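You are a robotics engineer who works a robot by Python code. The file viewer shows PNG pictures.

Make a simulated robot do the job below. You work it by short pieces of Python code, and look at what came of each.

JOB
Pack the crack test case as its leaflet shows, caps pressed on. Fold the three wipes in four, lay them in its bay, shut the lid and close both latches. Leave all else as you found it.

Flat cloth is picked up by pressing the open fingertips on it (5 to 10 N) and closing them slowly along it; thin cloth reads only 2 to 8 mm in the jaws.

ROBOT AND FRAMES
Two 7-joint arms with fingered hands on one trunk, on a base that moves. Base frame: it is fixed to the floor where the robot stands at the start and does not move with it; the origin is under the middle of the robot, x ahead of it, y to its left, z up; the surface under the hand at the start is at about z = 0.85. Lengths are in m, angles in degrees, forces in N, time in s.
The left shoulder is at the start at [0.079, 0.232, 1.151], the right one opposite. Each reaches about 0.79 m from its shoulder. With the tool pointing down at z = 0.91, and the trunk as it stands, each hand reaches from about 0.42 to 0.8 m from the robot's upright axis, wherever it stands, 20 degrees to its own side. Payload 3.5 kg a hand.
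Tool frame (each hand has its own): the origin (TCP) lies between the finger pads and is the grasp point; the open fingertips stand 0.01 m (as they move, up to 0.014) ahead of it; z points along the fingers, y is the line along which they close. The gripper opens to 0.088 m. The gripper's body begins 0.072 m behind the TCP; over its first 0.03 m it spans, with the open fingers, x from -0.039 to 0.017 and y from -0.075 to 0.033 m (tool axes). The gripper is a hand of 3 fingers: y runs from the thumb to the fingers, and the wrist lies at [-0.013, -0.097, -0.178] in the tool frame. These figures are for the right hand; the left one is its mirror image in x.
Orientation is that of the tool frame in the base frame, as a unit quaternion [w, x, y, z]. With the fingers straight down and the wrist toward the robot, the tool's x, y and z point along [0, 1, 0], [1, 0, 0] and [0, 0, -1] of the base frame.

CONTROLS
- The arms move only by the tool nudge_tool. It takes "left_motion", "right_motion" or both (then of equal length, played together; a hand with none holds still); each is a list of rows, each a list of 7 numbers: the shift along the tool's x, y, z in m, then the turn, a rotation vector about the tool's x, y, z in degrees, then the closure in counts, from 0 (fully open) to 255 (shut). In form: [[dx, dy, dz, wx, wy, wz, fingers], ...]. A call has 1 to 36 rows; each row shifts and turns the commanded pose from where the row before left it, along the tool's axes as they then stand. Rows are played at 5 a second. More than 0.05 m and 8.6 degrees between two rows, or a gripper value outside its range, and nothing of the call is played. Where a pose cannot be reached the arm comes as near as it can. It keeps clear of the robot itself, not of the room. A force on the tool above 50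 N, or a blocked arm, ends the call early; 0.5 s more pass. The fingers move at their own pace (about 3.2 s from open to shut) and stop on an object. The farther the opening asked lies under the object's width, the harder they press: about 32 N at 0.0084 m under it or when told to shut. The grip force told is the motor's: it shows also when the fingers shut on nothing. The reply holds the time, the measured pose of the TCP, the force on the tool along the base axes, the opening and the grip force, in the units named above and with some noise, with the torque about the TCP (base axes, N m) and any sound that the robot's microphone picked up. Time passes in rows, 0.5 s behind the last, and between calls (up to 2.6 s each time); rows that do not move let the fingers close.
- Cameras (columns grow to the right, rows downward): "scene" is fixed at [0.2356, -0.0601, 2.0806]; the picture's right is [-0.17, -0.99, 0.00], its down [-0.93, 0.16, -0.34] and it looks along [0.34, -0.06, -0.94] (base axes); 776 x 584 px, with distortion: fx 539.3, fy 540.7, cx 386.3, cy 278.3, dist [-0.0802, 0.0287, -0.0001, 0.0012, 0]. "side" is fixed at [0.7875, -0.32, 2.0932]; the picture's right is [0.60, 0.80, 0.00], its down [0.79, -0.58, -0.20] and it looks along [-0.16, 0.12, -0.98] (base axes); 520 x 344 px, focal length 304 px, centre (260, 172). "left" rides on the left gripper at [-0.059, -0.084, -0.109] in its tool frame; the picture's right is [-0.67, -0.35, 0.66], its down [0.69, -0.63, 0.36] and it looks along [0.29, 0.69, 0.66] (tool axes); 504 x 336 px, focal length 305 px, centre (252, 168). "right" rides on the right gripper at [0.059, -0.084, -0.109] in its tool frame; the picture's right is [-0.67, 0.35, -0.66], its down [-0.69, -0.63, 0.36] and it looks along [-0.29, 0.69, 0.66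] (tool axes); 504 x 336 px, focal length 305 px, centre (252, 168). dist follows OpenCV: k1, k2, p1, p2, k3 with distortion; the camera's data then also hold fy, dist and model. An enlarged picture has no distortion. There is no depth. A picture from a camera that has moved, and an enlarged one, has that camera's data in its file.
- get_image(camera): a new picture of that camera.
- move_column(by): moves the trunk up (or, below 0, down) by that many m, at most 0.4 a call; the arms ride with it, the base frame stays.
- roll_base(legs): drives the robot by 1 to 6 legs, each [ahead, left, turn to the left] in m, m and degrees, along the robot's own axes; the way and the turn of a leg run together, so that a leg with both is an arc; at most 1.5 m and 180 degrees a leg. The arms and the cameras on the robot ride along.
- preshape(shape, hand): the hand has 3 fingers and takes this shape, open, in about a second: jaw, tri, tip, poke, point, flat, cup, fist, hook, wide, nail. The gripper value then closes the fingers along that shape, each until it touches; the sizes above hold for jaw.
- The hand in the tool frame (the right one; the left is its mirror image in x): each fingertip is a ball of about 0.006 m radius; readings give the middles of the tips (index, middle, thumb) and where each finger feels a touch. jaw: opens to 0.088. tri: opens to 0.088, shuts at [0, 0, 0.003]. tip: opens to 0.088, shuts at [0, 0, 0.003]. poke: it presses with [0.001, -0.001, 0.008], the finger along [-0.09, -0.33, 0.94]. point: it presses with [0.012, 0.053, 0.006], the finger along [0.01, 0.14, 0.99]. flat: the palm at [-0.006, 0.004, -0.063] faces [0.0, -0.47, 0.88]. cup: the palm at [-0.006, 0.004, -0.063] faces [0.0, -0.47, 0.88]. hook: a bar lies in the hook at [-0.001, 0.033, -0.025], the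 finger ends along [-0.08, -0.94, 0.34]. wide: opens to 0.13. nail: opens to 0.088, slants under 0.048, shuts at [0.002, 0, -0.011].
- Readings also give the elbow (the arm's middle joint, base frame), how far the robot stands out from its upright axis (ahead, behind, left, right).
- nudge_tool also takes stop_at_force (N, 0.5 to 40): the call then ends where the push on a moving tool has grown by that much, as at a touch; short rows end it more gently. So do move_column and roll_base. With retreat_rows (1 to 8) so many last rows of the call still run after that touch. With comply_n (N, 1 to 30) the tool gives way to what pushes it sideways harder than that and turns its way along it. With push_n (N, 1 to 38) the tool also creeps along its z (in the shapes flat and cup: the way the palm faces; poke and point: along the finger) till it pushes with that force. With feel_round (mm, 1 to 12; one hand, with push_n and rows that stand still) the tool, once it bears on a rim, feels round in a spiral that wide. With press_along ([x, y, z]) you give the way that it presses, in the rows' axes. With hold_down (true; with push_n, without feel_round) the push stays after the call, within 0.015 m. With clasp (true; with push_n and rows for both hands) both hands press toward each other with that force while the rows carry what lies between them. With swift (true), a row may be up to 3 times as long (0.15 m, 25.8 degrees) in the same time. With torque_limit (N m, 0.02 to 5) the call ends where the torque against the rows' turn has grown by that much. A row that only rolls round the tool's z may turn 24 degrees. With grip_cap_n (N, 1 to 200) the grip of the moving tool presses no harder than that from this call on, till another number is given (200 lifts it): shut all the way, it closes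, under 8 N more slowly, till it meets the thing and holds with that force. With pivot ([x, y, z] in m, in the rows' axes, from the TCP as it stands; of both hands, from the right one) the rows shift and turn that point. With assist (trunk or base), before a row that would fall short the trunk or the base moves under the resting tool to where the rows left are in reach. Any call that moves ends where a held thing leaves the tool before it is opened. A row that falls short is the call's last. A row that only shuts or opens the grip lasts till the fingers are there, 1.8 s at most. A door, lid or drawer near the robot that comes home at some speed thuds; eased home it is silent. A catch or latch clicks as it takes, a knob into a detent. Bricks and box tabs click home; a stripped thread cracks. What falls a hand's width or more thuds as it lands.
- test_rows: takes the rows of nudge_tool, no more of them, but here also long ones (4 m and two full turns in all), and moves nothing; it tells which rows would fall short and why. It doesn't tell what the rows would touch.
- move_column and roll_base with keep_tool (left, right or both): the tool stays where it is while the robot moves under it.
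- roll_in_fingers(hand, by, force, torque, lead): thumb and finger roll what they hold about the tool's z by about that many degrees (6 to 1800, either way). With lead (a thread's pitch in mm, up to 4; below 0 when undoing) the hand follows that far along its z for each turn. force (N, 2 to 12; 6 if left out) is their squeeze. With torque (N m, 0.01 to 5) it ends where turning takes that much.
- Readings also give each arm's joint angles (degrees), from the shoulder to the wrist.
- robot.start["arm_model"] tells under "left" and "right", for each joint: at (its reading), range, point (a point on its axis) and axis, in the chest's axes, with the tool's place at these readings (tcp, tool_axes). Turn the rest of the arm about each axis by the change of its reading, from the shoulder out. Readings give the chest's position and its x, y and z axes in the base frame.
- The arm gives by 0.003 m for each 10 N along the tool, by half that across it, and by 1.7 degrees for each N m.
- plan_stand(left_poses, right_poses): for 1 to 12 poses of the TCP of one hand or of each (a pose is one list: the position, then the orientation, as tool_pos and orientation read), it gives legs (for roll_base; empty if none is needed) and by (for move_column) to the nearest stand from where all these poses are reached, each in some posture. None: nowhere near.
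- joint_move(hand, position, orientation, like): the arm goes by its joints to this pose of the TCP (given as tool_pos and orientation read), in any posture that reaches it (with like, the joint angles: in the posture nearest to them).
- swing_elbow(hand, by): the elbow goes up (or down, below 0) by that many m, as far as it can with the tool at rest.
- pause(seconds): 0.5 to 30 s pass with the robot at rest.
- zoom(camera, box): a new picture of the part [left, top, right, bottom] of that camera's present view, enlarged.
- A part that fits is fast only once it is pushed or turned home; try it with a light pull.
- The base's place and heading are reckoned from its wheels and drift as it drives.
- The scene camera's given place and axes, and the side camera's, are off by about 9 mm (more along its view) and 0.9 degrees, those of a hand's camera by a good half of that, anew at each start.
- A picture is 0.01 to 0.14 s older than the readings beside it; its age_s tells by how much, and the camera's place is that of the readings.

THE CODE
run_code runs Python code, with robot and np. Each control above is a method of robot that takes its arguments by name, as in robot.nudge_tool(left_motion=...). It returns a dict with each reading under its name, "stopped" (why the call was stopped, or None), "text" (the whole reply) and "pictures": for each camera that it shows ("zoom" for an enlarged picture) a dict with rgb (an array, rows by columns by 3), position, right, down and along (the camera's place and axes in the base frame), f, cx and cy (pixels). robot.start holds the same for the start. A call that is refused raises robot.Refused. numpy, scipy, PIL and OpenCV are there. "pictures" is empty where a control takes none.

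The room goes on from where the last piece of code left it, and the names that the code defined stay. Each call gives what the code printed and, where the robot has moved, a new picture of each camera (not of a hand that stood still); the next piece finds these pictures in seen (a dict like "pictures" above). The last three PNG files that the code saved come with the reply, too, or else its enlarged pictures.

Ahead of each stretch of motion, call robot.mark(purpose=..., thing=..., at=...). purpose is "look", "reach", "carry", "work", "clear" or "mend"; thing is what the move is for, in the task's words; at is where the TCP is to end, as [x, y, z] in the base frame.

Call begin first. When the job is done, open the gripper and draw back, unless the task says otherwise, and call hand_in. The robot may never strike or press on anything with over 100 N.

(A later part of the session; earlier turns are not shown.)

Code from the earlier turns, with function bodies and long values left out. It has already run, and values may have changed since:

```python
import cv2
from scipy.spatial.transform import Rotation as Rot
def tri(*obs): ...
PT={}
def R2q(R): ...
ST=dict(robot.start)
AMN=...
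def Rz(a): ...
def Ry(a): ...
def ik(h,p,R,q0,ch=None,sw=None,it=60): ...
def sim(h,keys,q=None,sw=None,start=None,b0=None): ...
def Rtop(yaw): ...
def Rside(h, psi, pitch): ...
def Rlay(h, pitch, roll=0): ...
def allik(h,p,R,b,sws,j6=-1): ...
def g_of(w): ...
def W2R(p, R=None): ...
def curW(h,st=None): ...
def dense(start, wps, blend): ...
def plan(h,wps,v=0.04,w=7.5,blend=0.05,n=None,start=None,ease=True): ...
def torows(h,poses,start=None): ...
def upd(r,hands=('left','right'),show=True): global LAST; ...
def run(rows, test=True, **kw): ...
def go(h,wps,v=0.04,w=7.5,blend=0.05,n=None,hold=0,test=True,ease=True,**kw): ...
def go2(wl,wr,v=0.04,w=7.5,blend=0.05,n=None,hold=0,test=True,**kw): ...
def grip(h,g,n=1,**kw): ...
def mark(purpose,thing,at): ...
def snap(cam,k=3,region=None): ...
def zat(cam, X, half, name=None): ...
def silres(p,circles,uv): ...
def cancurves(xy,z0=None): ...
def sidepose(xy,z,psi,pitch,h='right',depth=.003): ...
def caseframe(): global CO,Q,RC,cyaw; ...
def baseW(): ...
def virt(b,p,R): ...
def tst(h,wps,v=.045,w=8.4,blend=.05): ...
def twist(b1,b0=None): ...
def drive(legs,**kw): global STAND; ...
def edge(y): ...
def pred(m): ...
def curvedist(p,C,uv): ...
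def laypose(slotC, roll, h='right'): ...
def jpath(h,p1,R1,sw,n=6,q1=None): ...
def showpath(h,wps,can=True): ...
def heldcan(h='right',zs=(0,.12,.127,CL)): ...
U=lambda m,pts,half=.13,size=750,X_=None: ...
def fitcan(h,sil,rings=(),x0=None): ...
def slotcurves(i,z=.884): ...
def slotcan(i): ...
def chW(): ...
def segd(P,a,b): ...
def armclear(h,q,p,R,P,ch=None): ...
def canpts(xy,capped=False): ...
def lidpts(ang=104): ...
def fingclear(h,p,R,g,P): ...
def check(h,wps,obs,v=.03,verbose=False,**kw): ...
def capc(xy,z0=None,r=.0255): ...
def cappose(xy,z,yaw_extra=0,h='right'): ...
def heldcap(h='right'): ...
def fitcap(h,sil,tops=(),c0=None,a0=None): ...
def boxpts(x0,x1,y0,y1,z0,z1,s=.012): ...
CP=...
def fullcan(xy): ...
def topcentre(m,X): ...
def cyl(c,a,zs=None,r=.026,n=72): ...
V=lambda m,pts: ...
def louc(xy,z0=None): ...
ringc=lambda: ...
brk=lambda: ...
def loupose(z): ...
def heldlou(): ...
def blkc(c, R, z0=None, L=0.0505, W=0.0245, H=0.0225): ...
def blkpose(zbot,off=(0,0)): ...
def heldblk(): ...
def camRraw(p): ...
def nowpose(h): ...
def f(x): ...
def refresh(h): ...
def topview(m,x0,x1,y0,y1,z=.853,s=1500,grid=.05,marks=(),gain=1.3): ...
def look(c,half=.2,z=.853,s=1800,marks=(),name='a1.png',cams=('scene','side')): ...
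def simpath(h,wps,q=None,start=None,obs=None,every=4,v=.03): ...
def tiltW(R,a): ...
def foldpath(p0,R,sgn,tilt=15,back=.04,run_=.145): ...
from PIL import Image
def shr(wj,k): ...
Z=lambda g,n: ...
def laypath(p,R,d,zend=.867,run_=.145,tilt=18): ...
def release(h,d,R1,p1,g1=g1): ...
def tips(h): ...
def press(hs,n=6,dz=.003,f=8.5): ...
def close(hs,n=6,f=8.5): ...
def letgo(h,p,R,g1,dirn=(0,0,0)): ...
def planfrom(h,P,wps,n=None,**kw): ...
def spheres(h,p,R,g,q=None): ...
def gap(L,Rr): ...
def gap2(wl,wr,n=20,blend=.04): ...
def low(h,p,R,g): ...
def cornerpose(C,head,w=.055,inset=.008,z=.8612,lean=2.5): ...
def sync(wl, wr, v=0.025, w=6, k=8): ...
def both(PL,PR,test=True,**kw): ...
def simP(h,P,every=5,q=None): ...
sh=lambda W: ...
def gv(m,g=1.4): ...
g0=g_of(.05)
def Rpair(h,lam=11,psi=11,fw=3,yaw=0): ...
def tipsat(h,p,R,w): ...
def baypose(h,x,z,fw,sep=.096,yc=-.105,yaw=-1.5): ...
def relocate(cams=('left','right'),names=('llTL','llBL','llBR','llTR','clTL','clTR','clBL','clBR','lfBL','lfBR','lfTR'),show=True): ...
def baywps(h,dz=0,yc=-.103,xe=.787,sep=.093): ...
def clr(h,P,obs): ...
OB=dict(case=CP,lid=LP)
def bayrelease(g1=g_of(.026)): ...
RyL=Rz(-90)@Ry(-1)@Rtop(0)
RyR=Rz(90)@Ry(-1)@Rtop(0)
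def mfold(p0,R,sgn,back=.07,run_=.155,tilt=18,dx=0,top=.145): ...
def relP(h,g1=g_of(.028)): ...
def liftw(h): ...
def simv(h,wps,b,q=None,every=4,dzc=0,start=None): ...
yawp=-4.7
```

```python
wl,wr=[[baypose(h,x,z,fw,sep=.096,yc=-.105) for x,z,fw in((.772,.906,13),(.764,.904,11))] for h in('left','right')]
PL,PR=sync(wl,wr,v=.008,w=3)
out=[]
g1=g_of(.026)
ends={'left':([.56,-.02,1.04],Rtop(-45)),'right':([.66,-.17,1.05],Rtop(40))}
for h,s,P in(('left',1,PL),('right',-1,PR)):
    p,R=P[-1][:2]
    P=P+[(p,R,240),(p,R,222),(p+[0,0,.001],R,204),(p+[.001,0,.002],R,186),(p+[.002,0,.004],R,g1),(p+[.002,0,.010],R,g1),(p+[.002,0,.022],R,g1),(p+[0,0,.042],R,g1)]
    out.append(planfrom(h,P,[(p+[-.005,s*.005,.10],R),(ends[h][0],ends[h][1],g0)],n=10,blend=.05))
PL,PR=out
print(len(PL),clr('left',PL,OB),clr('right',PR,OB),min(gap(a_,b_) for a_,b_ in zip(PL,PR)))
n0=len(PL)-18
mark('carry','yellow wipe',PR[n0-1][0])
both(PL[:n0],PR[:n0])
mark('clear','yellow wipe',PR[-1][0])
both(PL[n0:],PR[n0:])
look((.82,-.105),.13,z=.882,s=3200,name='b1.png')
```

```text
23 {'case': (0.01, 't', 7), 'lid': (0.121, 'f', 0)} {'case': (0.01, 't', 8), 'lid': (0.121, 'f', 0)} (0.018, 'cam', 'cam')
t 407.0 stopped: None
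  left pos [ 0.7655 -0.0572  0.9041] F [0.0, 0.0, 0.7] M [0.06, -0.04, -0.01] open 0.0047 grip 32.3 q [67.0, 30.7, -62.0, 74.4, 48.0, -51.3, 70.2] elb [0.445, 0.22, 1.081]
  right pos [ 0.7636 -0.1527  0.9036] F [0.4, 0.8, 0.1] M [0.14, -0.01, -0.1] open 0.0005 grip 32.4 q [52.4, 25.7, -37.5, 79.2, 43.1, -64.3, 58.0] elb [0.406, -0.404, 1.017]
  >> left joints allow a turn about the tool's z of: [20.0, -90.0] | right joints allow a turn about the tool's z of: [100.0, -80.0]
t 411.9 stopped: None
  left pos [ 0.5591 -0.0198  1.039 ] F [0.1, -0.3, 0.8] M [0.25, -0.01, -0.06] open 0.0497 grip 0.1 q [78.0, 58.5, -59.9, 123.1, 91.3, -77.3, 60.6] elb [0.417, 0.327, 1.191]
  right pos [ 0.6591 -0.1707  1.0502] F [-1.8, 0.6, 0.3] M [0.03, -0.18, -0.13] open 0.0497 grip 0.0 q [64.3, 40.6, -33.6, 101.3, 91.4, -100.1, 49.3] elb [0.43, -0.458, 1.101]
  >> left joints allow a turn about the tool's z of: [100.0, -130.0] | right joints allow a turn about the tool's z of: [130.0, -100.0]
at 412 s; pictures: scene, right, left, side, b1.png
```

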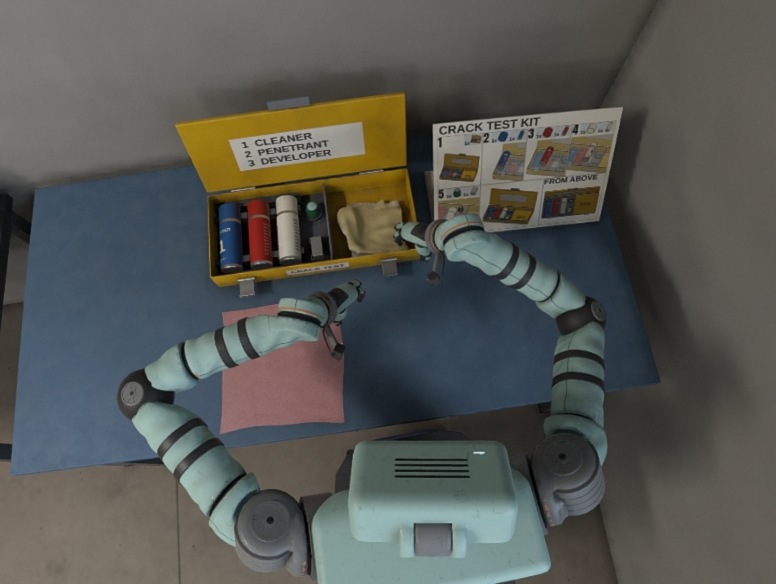

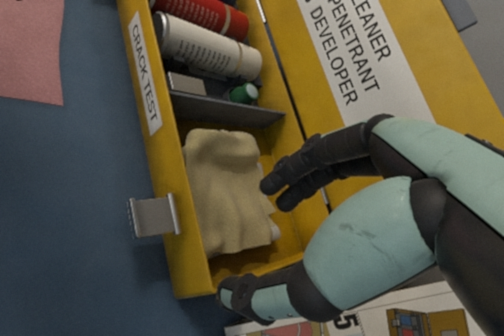

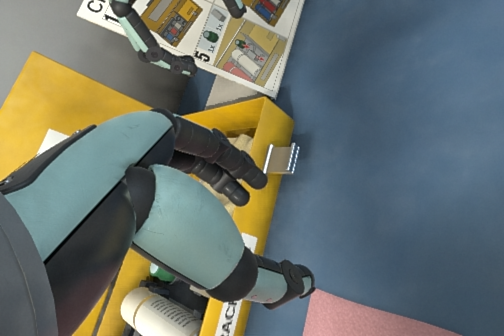

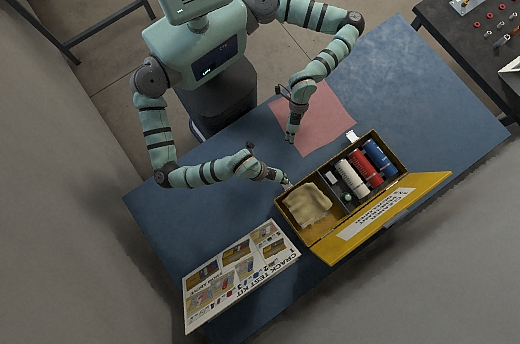

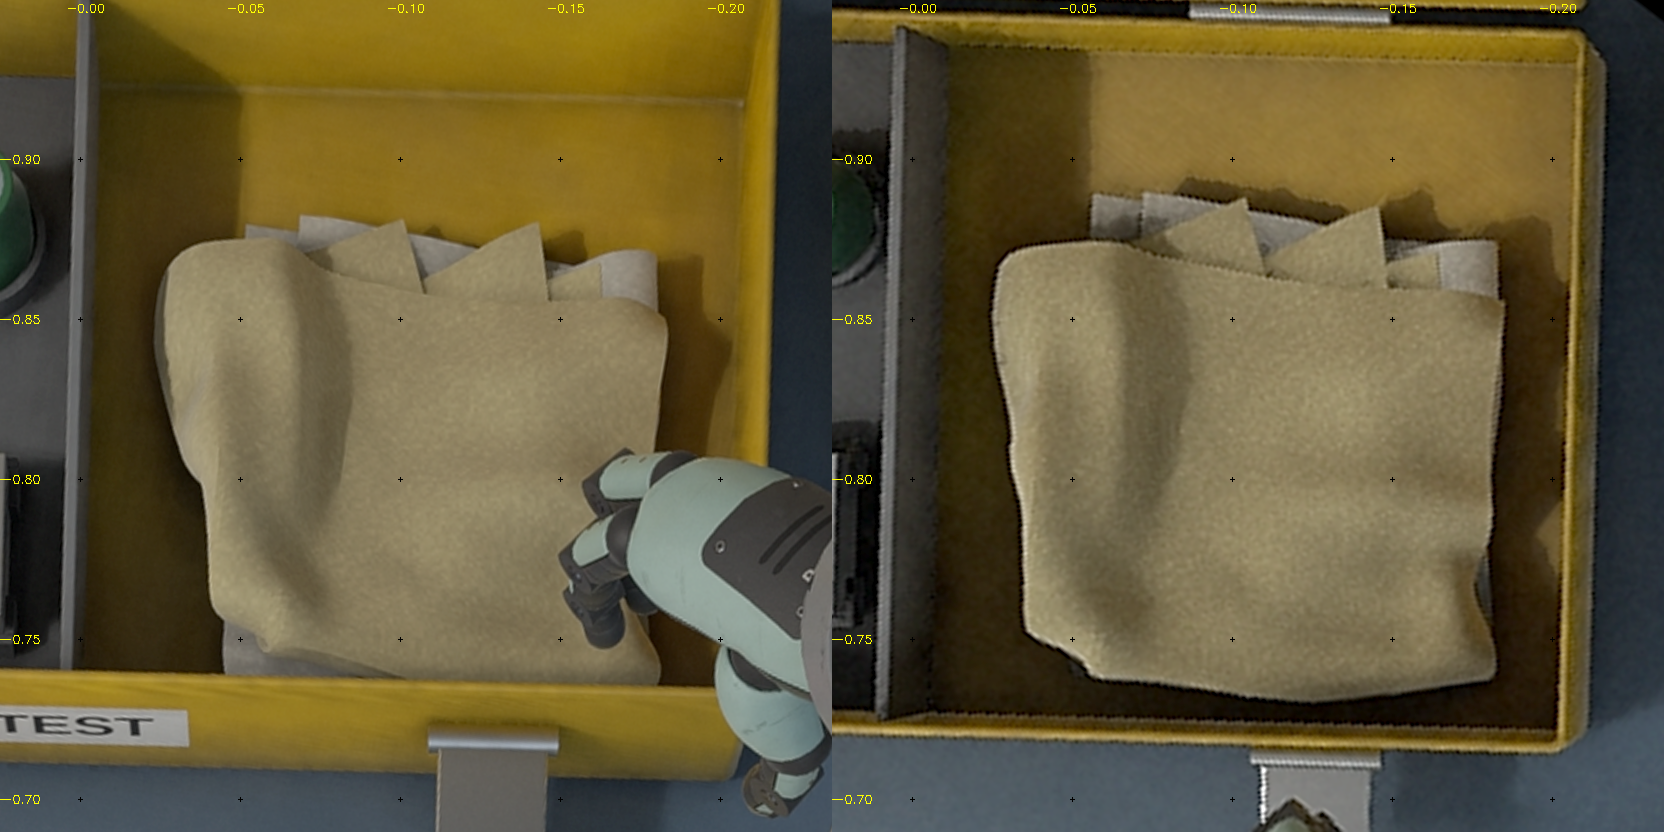

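```python
X=np.array([.87,-.12,.875])
mS=zat('scene',X,.07);mD=zat('side',X,.07);mR=zat('right',X,.06)
up=lambda m,k:cv2.resize(gv(m,1.6),None,fx=k,fy=k,interpolation=cv2.INTER_CUBIC)
Image.fromarray(up(mS,2)).save('b1.png');Image.fromarray(up(mD,3)).save('b2.png');Image.fromarray(up(mR,3)).save('b3.png')
```

```text
at 412 s; pictures: b1.png, b2.png, b3.png
```

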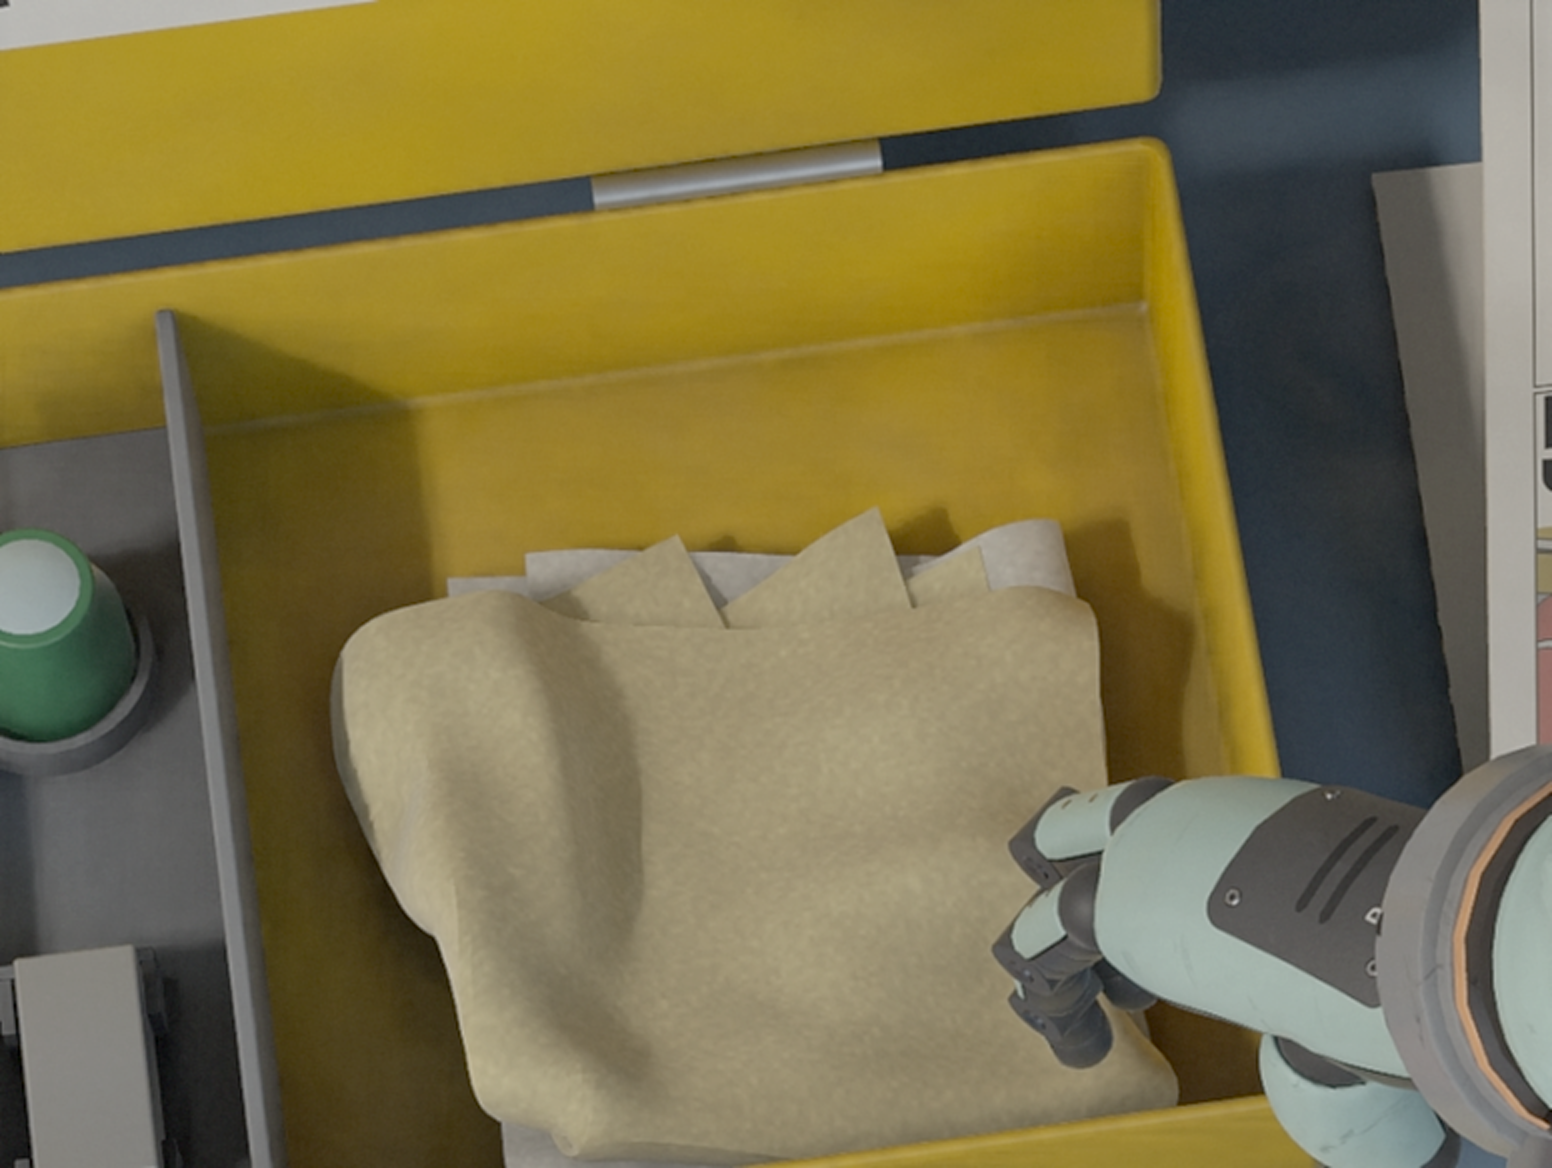

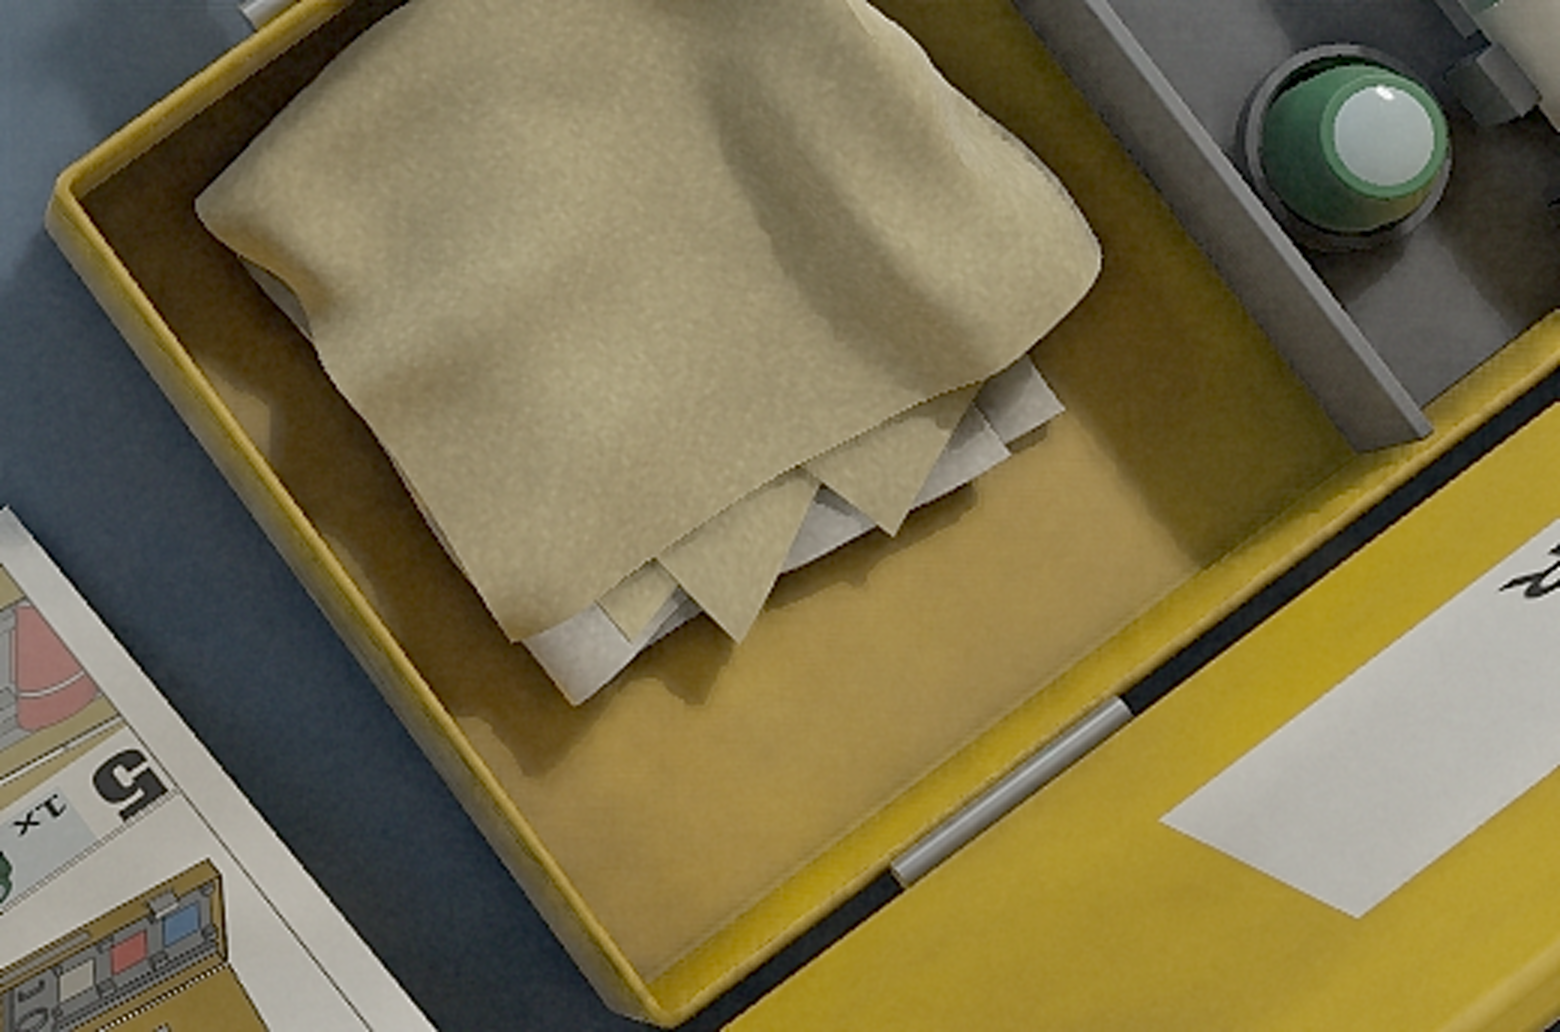

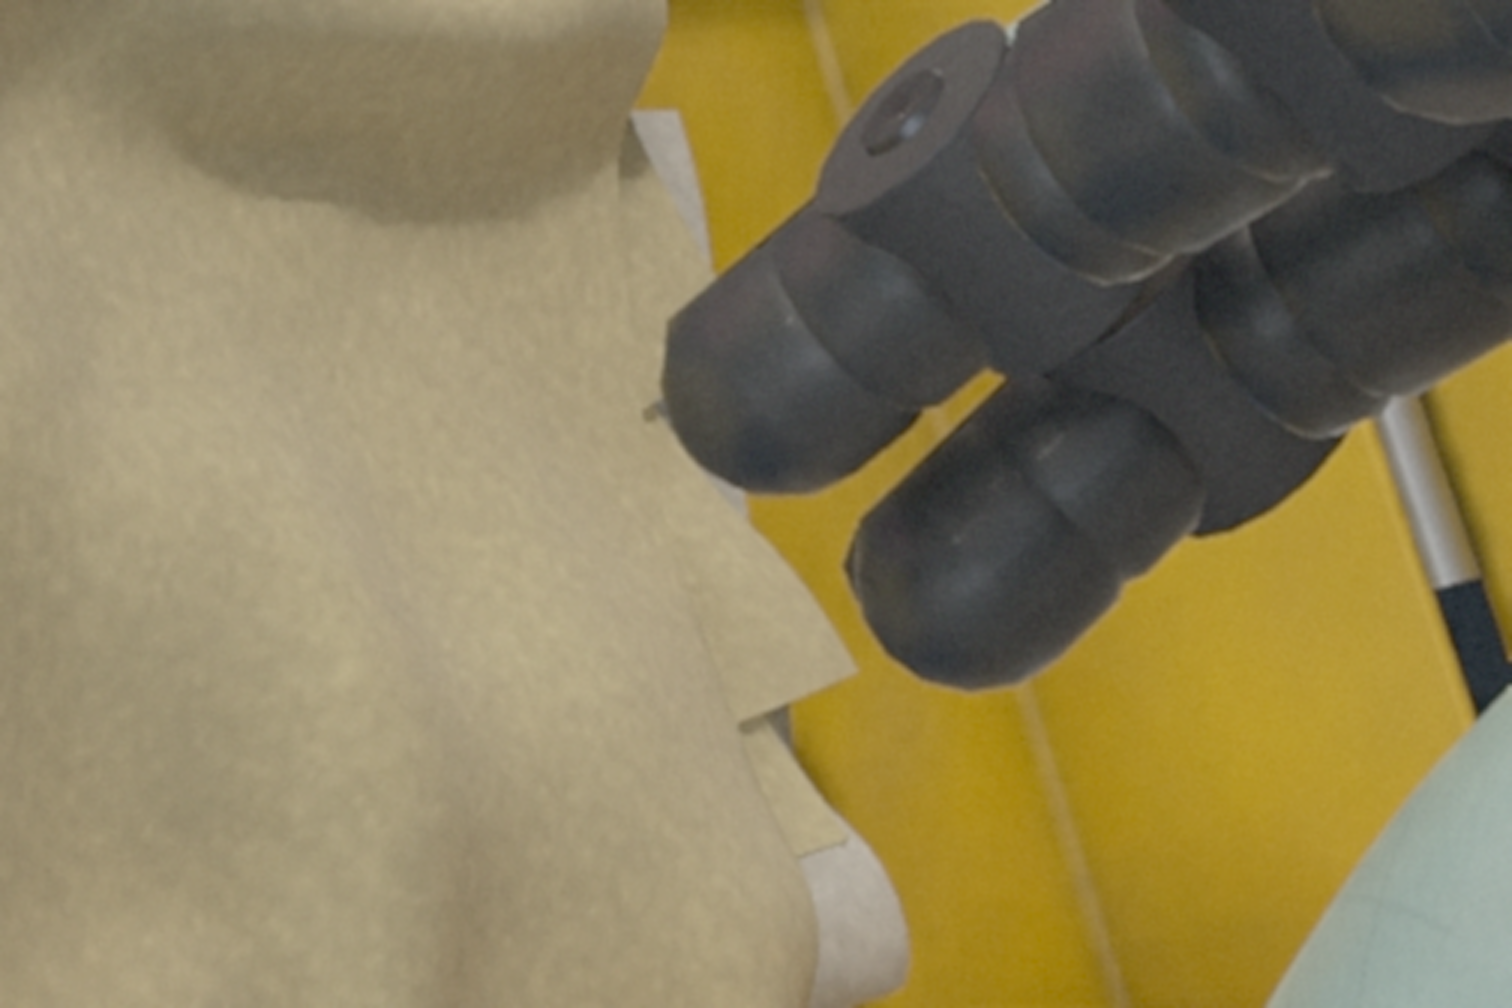

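```python
f=lambda m,u,v,k:(m,(u+.5)/k-.5,(v+.5)/k-.5)
for nm,s_,d_,r_ in(('A',(678,535),(893,537),None),('B',(877,508),(738,645),(858,670)),('C',(981,546),(633,645),(845,841)),('top',(1095,612),(512,640),None),('w1',(526,553),(1011,455),(678,110)),('w2',(447,578),(1065,408),None),('Abase r',(727,627),(803,467),None),('Abase l',(545,600),(985,382),None)):
    o=[f(mS,*s_,2),f(mD,*d_,3)]
    print(nm,np.round(tri(*o)[0],4),np.round(tri(*o)[1],4),np.round(tri(*o,f(mR,*r_,3))[0],4) if r_ else '')
m=snap('right',3);Image.fromarray(np.ascontiguousarray(gv(m,1.6))).save('b1.png')
```

```text
A [ 0.889  -0.1015  0.8678] [0.0002 0.0002] 
B [ 0.8865 -0.1441  0.8703] [0.0003 0.0003] [ 0.8868 -0.1429  0.8684]
C [ 0.8721 -0.1634  0.874 ] [0.0002 0.0002] [ 0.8727 -0.1623  0.8708]
top [ 0.8552 -0.1841  0.8697] [0.0009 0.0009] 
w1 [ 0.8909 -0.0691  0.867 ] [0.0001 0.0001] [ 0.8909 -0.0678  0.8651]
w2 [ 0.8905 -0.0518  0.8621] [0.0002 0.0002] 
Abase r [ 0.8649 -0.1082  0.8695] [0.0001 0.0001] 
Abase l [ 0.8728 -0.069   0.8818] [0.0025 0.0025]
at 412 s; pictures: b1.png
```

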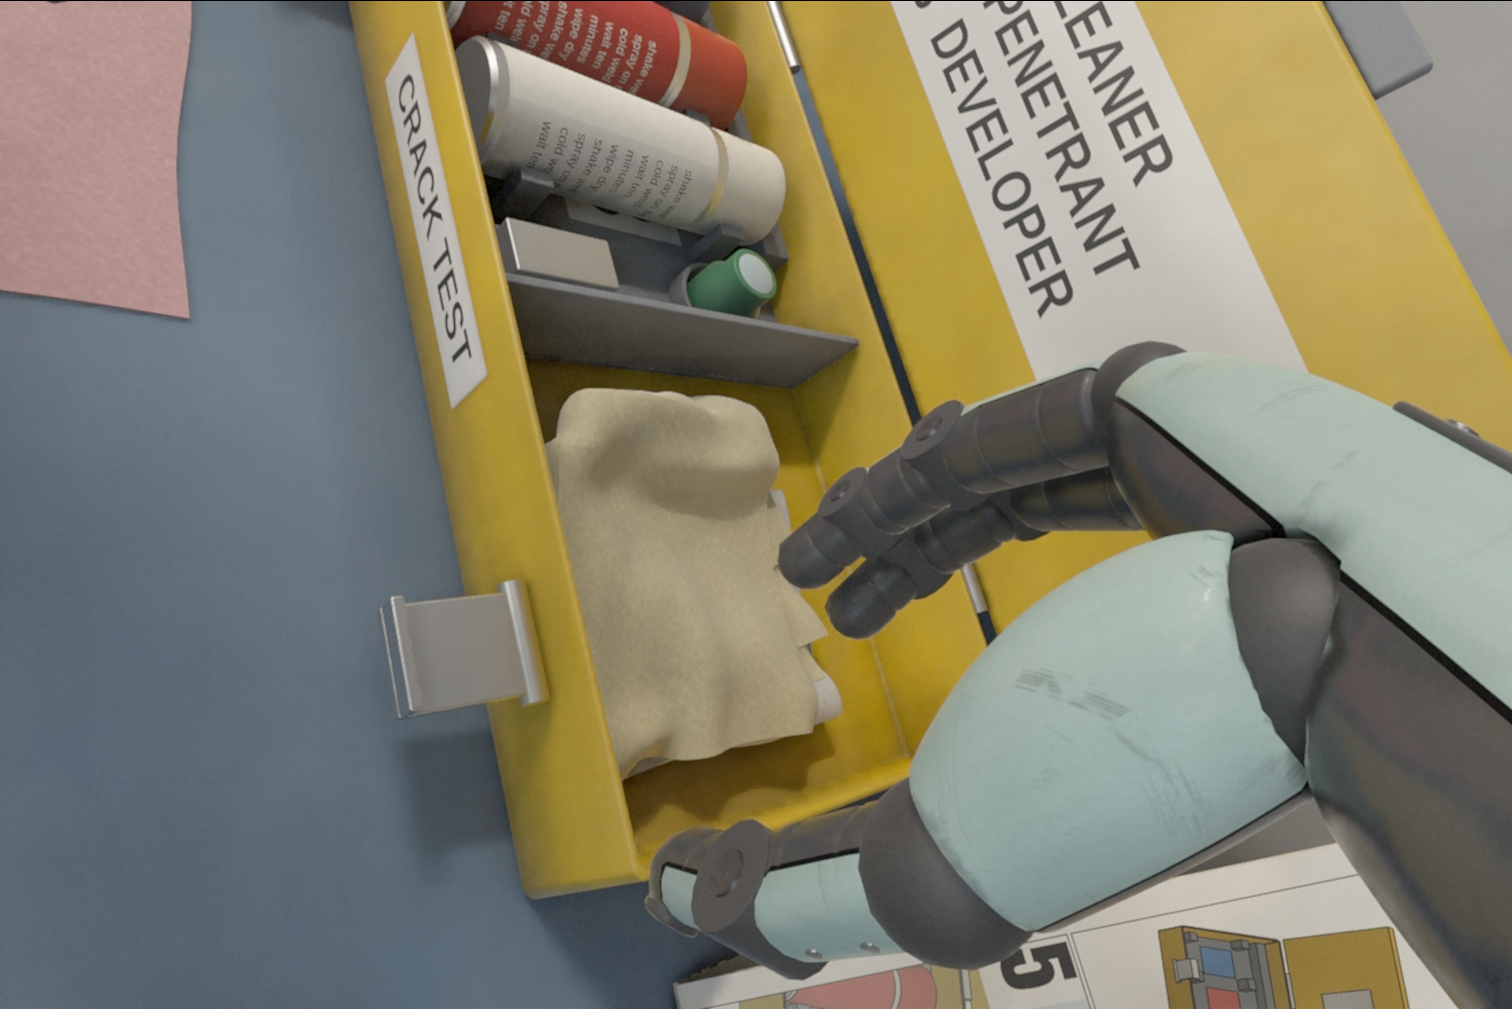

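```python
def mendpose(lean,w,idx,head=78,roll=0):
    R=Ry(-lean)@Rtop(head)
    R=Rot.from_rotvec(np.radians(roll)*np.array([np.sin(np.radians(head)),-np.cos(np.radians(head)),0])).as_matrix()@R
    T=tipsat('right',np.zeros(3),R,w)
    p=np.array(idx)-T[0];return p,R
for lean in(20,25,30):
  for roll in(-10,-5):
    for w in(.012,.066):
        p,R=mendpose(lean,w,[.884,-.075,.865],roll=roll)
        print(lean,roll,w,np.round(p,3),np.round(tipsat('right',p,R,w),3).tolist(),clr('right',[(p,R,g_of(w))],OB),'wrist',np.round(p+R@[-.013,-.097,-.178],3))
p,R=mendpose(25,.012,[.884,-.075,.865],roll=-10)
print(tst('right',[(p+[-.01,0,.08],R),(p,R)]))
```

```text
20 -10 0.012 [ 0.885 -0.087  0.871] [[0.884, -0.075, 0.865], [0.897, -0.077, 0.87], [0.884, -0.099, 0.869]] {'case': (0.034, 'f', 0), 'lid': (0.038, 'f', 0)} wrist [ 0.824 -0.155  1.052]
20 -10 0.066 [ 0.88  -0.113  0.873] [[0.884, -0.075, 0.865], [0.897, -0.077, 0.87], [0.873, -0.152, 0.875]] {'case': (0.036, 'f', 0), 'lid': (0.04, 'f', 0)} wrist [ 0.819 -0.181  1.055]
20 -5 0.012 [ 0.885 -0.087  0.87 ] [[0.884, -0.075, 0.865], [0.897, -0.078, 0.87], [0.884, -0.099, 0.867]] {'case': (0.035, 'f', 0), 'lid': (0.038, 'f', 0)} wrist [ 0.82  -0.171  1.043]
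20 -5 0.066 [ 0.88  -0.114  0.87 ] [[0.884, -0.075, 0.865], [0.897, -0.078, 0.87], [0.873, -0.152, 0.868]] {'case': (0.03, 'cam', 0), 'lid': (0.04, 'f', 0)} wrist [ 0.815 -0.197  1.044]
25 -10 0.012 [ 0.885 -0.087  0.871] [[0.884, -0.075, 0.865], [0.897, -0.077, 0.871], [0.884, -0.099, 0.869]] {'case': (0.038, 'f', 0), 'lid': (0.042, 'f', 0)} wrist [ 0.809 -0.156  1.046]
25 -10 0.066 [ 0.88  -0.113  0.873] [[0.884, -0.075, 0.865], [0.897, -0.077, 0.871], [0.874, -0.152, 0.874]] {'case': (0.034, 'cam', 0), 'lid': (0.043, 'f', 0)} wrist [ 0.804 -0.182  1.048]
25 -5 0.012 [ 0.885 -0.087  0.87 ] [[0.884, -0.075, 0.865], [0.897, -0.077, 0.871], [0.884, -0.099, 0.867]] {'case': (0.034, 'cam', 0), 'lid': (0.042, 'f', 0)} wrist [ 0.806 -0.171  1.037]
25 -5 0.066 [ 0.88  -0.114  0.87 ] [[0.884, -0.075, 0.865], [0.897, -0.077, 0.871], [0.874, -0.152, 0.867]] {'case': (0.02, 'cam', 0), 'lid': (0.044, 'f', 0)} wrist [ 0.801 -0.198  1.037]
30 -10 0.012 [ 0.885 -0.087  0.871] [[0.884, -0.075, 0.865], [0.896, -0.077, 0.872], [0.884, -0.099, 0.869]] {'case': (0.03, 'cam', 0), 'lid': (0.045, 'f', 0)} wrist [ 0.795 -0.157  1.039]
30 -10 0.066 [ 0.88  -0.113  0.873] [[0.884, -0.075, 0.865], [0.896, -0.077, 0.872], [0.874, -0.152, 0.873]] {'case': (0.024, 'cam', 0), 'lid': (0.047, 'f', 0)} wrist [ 0.79  -0.184  1.041]
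30 -5 0.012 [ 0.885 -0.087  0.87 ] [[0.884, -0.075, 0.865], [0.896, -0.077, 0.872], [0.884, -0.099, 0.867]] {'case': (0.023, 'cam', 0), 'lid': (0.046, 'f', 0)} wrist [ 0.792 -0.172  1.03 ]
30 -5 0.066 [ 0.88  -0.114  0.869] [[0.884, -0.075, 0.865], [0.896, -0.077, 0.872], [0.874, -0.153, 0.866]] {'case': (0.011, 'cam', 0), 'lid': (0.047, 'f', 0)} wrist [ 0.787 -0.198  1.029]
[8] right hand would fall short: row 5, 6, 7, 8 (row 5: the arm is stretched; short by 0.006 m and 1.0 degrees; the last pose is in reach with the trunk moved by -0.15 m)
at 412 s; pictures: scene, side
```

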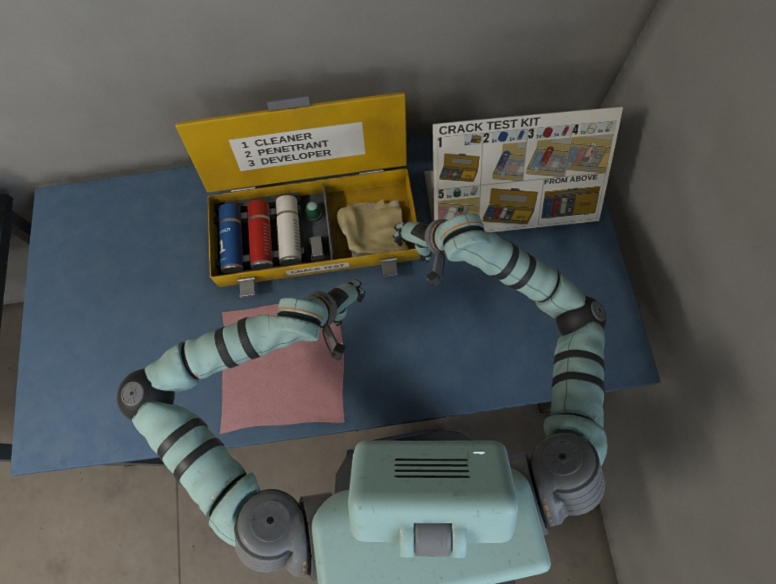

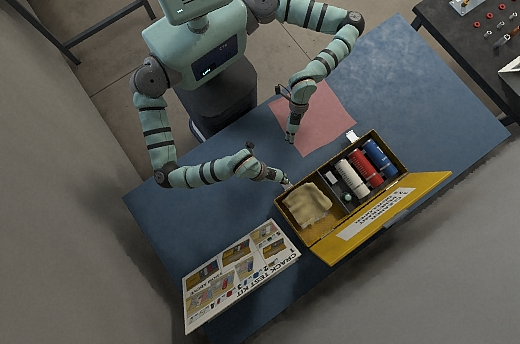

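```python
print({k:np.round(v,3).tolist() for k,v in PT.items() if k.startswith('lf')})
TL=PT['lfTR']+(PT['lfBL']-PT['lfBR'])
LF=np.array([PT['lfBL']*(1-s)*(1-t)+TL*s*(1-t)+PT['lfBR']*(1-s)*t+PT['lfTR']*s*t for s in np.linspace(0,1,30) for t in np.linspace(0,1,30)])
OB2=dict(OB,leaf=LF)
def mendpose(h,lean,w,hold,head,dz):
    # hold: place of the pinning tip; dz: how much higher the drawing tip is
    i,j=(0,2) if h=='right' else (2,0)
    best=None
    for roll in np.arange(-20,20,.25):
        R=Rot.from_rotvec(np.radians(roll)*np.array([np.sin(np.radians(head)),-np.cos(np.radians(head)),0])).as_matrix()@Ry(-lean)@Rtop(head)
        T=tipsat(h,np.zeros(3),R,w);e=abs(T[j,2]-T[i,2]-dz)
        if best is None or e<best[0]: best=(e,np.array(hold)-T[i],R)
    return best[1:]
for h,lean,hd in(('right',22,(66,78)),('right',26,(66,78)),('left',24,(-94,-96)),('left',28,(-94,-96))):
    for w,head,dz in((.012,hd[0],.002),(.066,hd[1],.005)):
        p,R=mendpose(h,lean,w,[.884,-.075,.865],head,dz)
        W=p+R@(np.array([-.013,-.097,-.178])*[1 if h=='right' else -1,1,1])
        print(h,lean,w,np.round(p,3),np.round(tipsat(h,p,R,w),3).tolist(),clr(h,[(p,R,g_of(w))],OB2),'wrist',np.round(W,3))
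        print('   ',tst(h,[(p+[-.01,0,.08],R),(p,R)])[-70:])
```

```text
{'lfBL': [0.765, -0.254, 0.854], 'lfBR': [0.74, -0.673, 0.856], 'lfTL': [0.916, -0.262, 1.115], 'lfTR': [0.89, -0.681, 1.115], 'lfx1': [0.828, -0.367, 0.976], 'lfx2': [0.82, -0.467, 0.977], 'lfx3': [0.762, -0.363, 0.862]}
right 22 0.012 [ 0.883 -0.087  0.87 ] [[0.884, -0.075, 0.865], [0.896, -0.08, 0.87], [0.879, -0.099, 0.867]] {'case': (0.03, 'f', 0), 'lid': (0.033, 'f', 0), 'leaf': (0.068, 'wrist', 0)} wrist [ 0.802 -0.156  1.043]
    .0 degrees; the last pose is in reach with the trunk moved by -0.25 m)
right 22 0.066 [ 0.88  -0.114  0.871] [[0.884, -0.075, 0.865], [0.897, -0.077, 0.87], [0.874, -0.152, 0.87]] {'case': (0.031, 'cam', 0), 'lid': (0.041, 'f', 0), 'leaf': (0.036, 'wrist', 0)} wrist [ 0.811 -0.192  1.045]
    .0 degrees; the last pose is in reach with the trunk moved by -0.25 m)
right 26 0.012 [ 0.883 -0.087  0.87 ] [[0.884, -0.075, 0.865], [0.896, -0.08, 0.871], [0.879, -0.099, 0.867]] {'case': (0.026, 'cam', 0), 'lid': (0.036, 'f', 0), 'leaf': (0.073, 'wrist', 0)} wrist [ 0.791 -0.155  1.038]
    4.0 degrees; the last pose is in reach with the trunk moved by -0.2 m)
right 26 0.066 [ 0.88  -0.114  0.871] [[0.884, -0.075, 0.865], [0.896, -0.077, 0.871], [0.874, -0.152, 0.87]] {'case': (0.024, 'cam', 0), 'lid': (0.044, 'f', 0), 'leaf': (0.041, 'wrist', 0)} wrist [ 0.799 -0.191  1.041]
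    5.0 degrees; the last pose is in reach with the trunk moved by -0.2 m)
left 24 0.012 [ 0.882 -0.086  0.87 ] [[0.878, -0.099, 0.867], [0.891, -0.099, 0.873], [0.884, -0.075, 0.865]] {'case': (0.042, 'cam', 0), 'lid': (0.051, 'f', 0), 'leaf': (0.139, 'f', 0)} wrist [0.83  0.041 1.019]
    7.0 degrees; the last pose is in reach with the trunk moved by -0.2 m)
left 24 0.066 [ 0.879 -0.113  0.871] [[0.872, -0.152, 0.87], [0.885, -0.153, 0.876], [0.884, -0.075, 0.865]] {'case': (0.036, 'f', 0), 'lid': (0.056, 'f', 0), 'leaf': (0.096, 'f', 0)} wrist [0.83  0.003 1.03 ]
    3.0 degrees; the last pose is in reach with the trunk moved by -0.2 m)
left 28 0.012 [ 0.882 -0.086  0.87 ] [[0.878, -0.099, 0.867], [0.891, -0.098, 0.873], [0.884, -0.075, 0.865]] {'case': (0.034, 'cam', 0), 'lid': (0.054, 'f', 0), 'leaf': (0.139, 'f', 0)} wrist [0.818 0.043 1.013]
    .0 degrees; the last pose is in reach with the trunk moved by -0.25 m)
left 28 0.066 [ 0.879 -0.113  0.871] [[0.872, -0.152, 0.87], [0.885, -0.153, 0.877], [0.884, -0.075, 0.865]] {'case': (0.037, 'f', 0), 'lid': (0.059, 'f', 0), 'leaf': (0.096, 'f', 0)} wrist [0.818 0.005 1.025]
    .0 degrees; the last pose is in reach with the trunk moved by -0.15 m)
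at 412 s; pictures: scene, side
```

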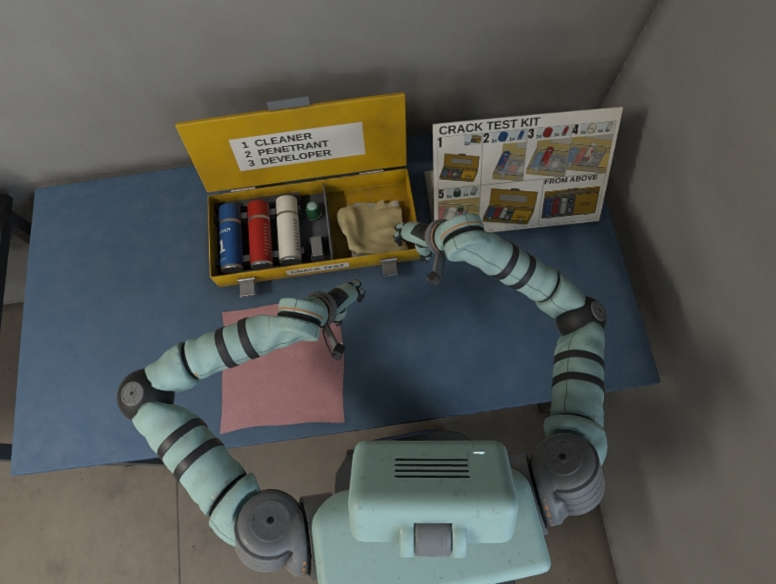

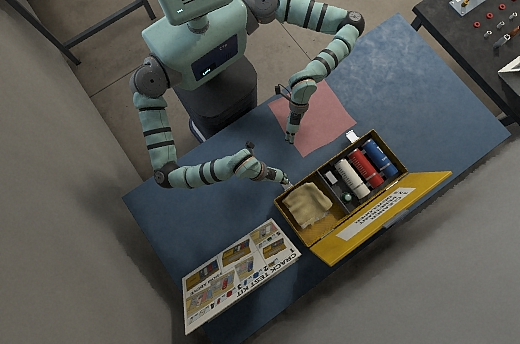

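```python
print({k:robot.start[k] for k in robot.start if 'chest' in k or 'stands' in k or 'trunk' in k})
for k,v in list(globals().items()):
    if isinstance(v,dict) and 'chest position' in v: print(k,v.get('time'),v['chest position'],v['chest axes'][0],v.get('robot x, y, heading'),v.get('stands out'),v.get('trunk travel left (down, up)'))
pp=[]
for w,head,dz in((.012,66,.002),(.066,78,.005)):
    p,R=mendpose('right',26,w,[.884,-.075,.865],head,dz);q,Rq=W2R(p,R);pp.append([*map(float,q),*R2q(Rq)])
print(robot.plan_stand(right_poses=pp)['text'])
for lean in(26,30,34):
    p,R=mendpose('right',lean,.066,[.884,-.075,.865],78,.005);print(lean,tst('right',[(p+[-.01,0,.08],R),(p,R)]),clr('right',[(p,R,g_of(.066))],OB2))
```

```text
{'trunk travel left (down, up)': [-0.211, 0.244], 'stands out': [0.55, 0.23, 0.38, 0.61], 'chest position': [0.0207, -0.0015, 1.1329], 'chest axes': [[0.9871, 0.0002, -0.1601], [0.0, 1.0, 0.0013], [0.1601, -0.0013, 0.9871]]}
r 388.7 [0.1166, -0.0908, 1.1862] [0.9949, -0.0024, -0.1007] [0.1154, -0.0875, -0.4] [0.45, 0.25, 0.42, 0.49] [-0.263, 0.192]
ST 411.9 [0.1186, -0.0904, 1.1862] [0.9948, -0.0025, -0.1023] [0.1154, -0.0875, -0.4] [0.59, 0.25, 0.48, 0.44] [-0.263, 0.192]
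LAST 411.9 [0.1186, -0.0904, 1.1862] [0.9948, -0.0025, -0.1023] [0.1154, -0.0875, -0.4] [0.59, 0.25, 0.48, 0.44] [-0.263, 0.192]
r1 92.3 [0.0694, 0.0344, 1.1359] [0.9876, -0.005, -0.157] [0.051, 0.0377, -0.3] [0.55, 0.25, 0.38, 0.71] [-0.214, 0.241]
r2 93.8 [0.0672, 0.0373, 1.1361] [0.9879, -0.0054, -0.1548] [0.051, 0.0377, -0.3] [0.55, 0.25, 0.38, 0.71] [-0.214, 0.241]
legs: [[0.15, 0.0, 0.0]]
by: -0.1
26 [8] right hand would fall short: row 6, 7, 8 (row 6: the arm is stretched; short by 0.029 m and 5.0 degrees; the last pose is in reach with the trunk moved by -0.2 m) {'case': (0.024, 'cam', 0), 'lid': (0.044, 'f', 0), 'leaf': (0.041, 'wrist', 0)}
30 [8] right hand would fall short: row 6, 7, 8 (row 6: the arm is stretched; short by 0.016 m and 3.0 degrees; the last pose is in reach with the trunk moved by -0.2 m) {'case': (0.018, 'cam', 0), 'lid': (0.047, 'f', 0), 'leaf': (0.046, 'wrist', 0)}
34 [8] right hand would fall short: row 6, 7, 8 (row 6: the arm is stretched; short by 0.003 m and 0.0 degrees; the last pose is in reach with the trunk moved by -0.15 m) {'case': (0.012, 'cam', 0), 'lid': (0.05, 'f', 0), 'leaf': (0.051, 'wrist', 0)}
at 412 s; pictures: scene, side
```

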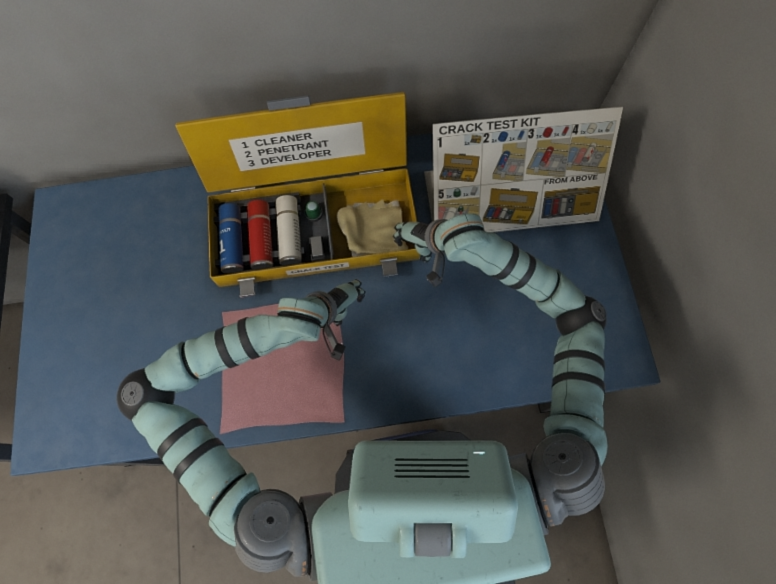

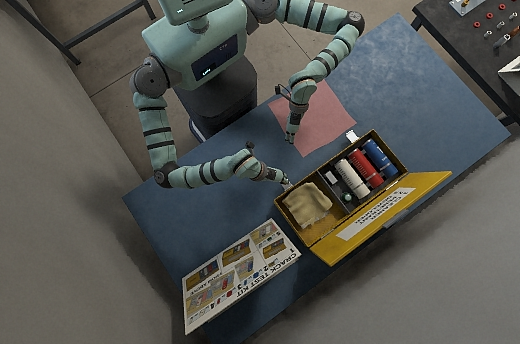

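```python
cp,cR=chW()
def chat(by): return (cp+np.array([-by*.34,0,by*1.05]),cR@Ry(-by*67))
for by in(-.1,-.12):
  for lean in(27,30):
    q=np.array(ST['right_joint angles'],float)
    P=plan('right',[(mendpose('right',lean,.012,[.874,-.075,.93],66,.002))],ease=False)
    for pp_,RR,g in P: q,ep,er,pts=ik('right',pp_,RR,q,chat(by))
    for w,head,dz in((.012,66,.002),(.066,78,.005)):
        p,R=mendpose('right',lean,w,[.884,-.075,.865],head,dz)
        q,ep,er,pts=ik('right',p,R,q,chat(by));print(by,lean,np.round(q),'%.3f'%ep,np.round(pts[3],2),np.round(np.linalg.norm(pts[5]-pts[1]),3))
print(AMN['right']['rng'].tolist())
```

```text
-0.1 27 [ 99.   5. -34.   4.  84. -54. -53.] 0.007 [ 0.51 -0.22  1.07] 0.589
-0.1 27 [101.   7. -37.   2.  99. -60. -72.] 0.023 [ 0.51 -0.23  1.08] 0.588
-0.1 30 [ 92.   9. -30.  20.  73. -56. -44.] 0.000 [ 0.51 -0.25  1.04] 0.588
-0.1 30 [ 90.  13. -26.  25.  79. -64. -57.] 0.000 [ 0.51 -0.28  1.04] 0.586
-0.12 27 [ 94.  11. -29.  24.  74. -63. -38.] 0.000 [ 0.52 -0.26  1.03] 0.586
-0.12 27 [ 93.  14. -26.  26.  81. -70. -52.] 0.000 [ 0.52 -0.28  1.02] 0.585
-0.12 30 [ 91.  13. -30.  32.  71. -63. -35.] 0.000 [ 0.52 -0.27  1.01] 0.58
-0.12 30 [ 89.  16. -27.  35.  79. -69. -49.] 0.000 [ 0.52 -0.29  1.01] 0.578
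[[-66.0, 170.0], [-23.0, 147.0], [-147.0, 147.0], [2.0, 144.0], [-164.0, 164.0], [-164.0, 164.0], [-172.0, 172.0]]
at 412 s; pictures: none, as the robot has not moved
```

```python
LEAN=28
p,R=mendpose('right',LEAN,.012,[.884,-.075,.865],66,.002)
mark('mend','yellow wipe',p)
r=robot.move_column(by=-.15,keep_tool='both');upd(r);print(ST['chest position'],ST['chest axes'][0],ST['stands out'],baseW())
w=[(p+[-.02,0,.075],R,g_of(.016)),(p+[0,0,.014],R,g_of(.013))]
check('right',w,OB2)
P=plan('right',w,v=.035);print(clr('right',P,OB2))
```

```text
t 414.9 stopped: None
  left pos [ 0.5592 -0.0203  1.04  ] F [-0.7, -1.0, 1.0] M [0.14, 0.0, -0.14] open 0.0497 grip 0.0 q [113.3, 68.1, -50.8, 124.2, 125.0, -93.9, 71.0] elb [0.464, 0.322, 1.128]
  right pos [ 0.6593 -0.1714  1.051 ] F [-1.0, 0.7, -0.2] M [0.02, -0.26, -0.11] open 0.0497 grip 0.0 q [98.7, 53.7, -32.3, 105.0, 121.0, -117.2, 69.8] elb [0.505, -0.466, 1.056]
[0.1816, -0.0905, 1.0226] [0.9512, -0.0024, -0.3085] [0.59, 0.25, 0.48, 0.45] [ 0.121  -0.0865  0.3584]
{'case': (0.033, 'cam', '11/11'), 'lid': (0.038, 'fing', '11/11'), 'leaf': (0.082, 'disc', '11/11')} end q [ 94.  18. -29.  47.  73. -77. -21.] elb [ 0.55 -0.29  0.97] | [8] every row is in reach
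{'case': (0.033, 'cam', 10), 'lid': (0.037, 'f', 10), 'leaf': (0.079, 'wrist', 10)}
at 415 s; pictures: scene, side
```

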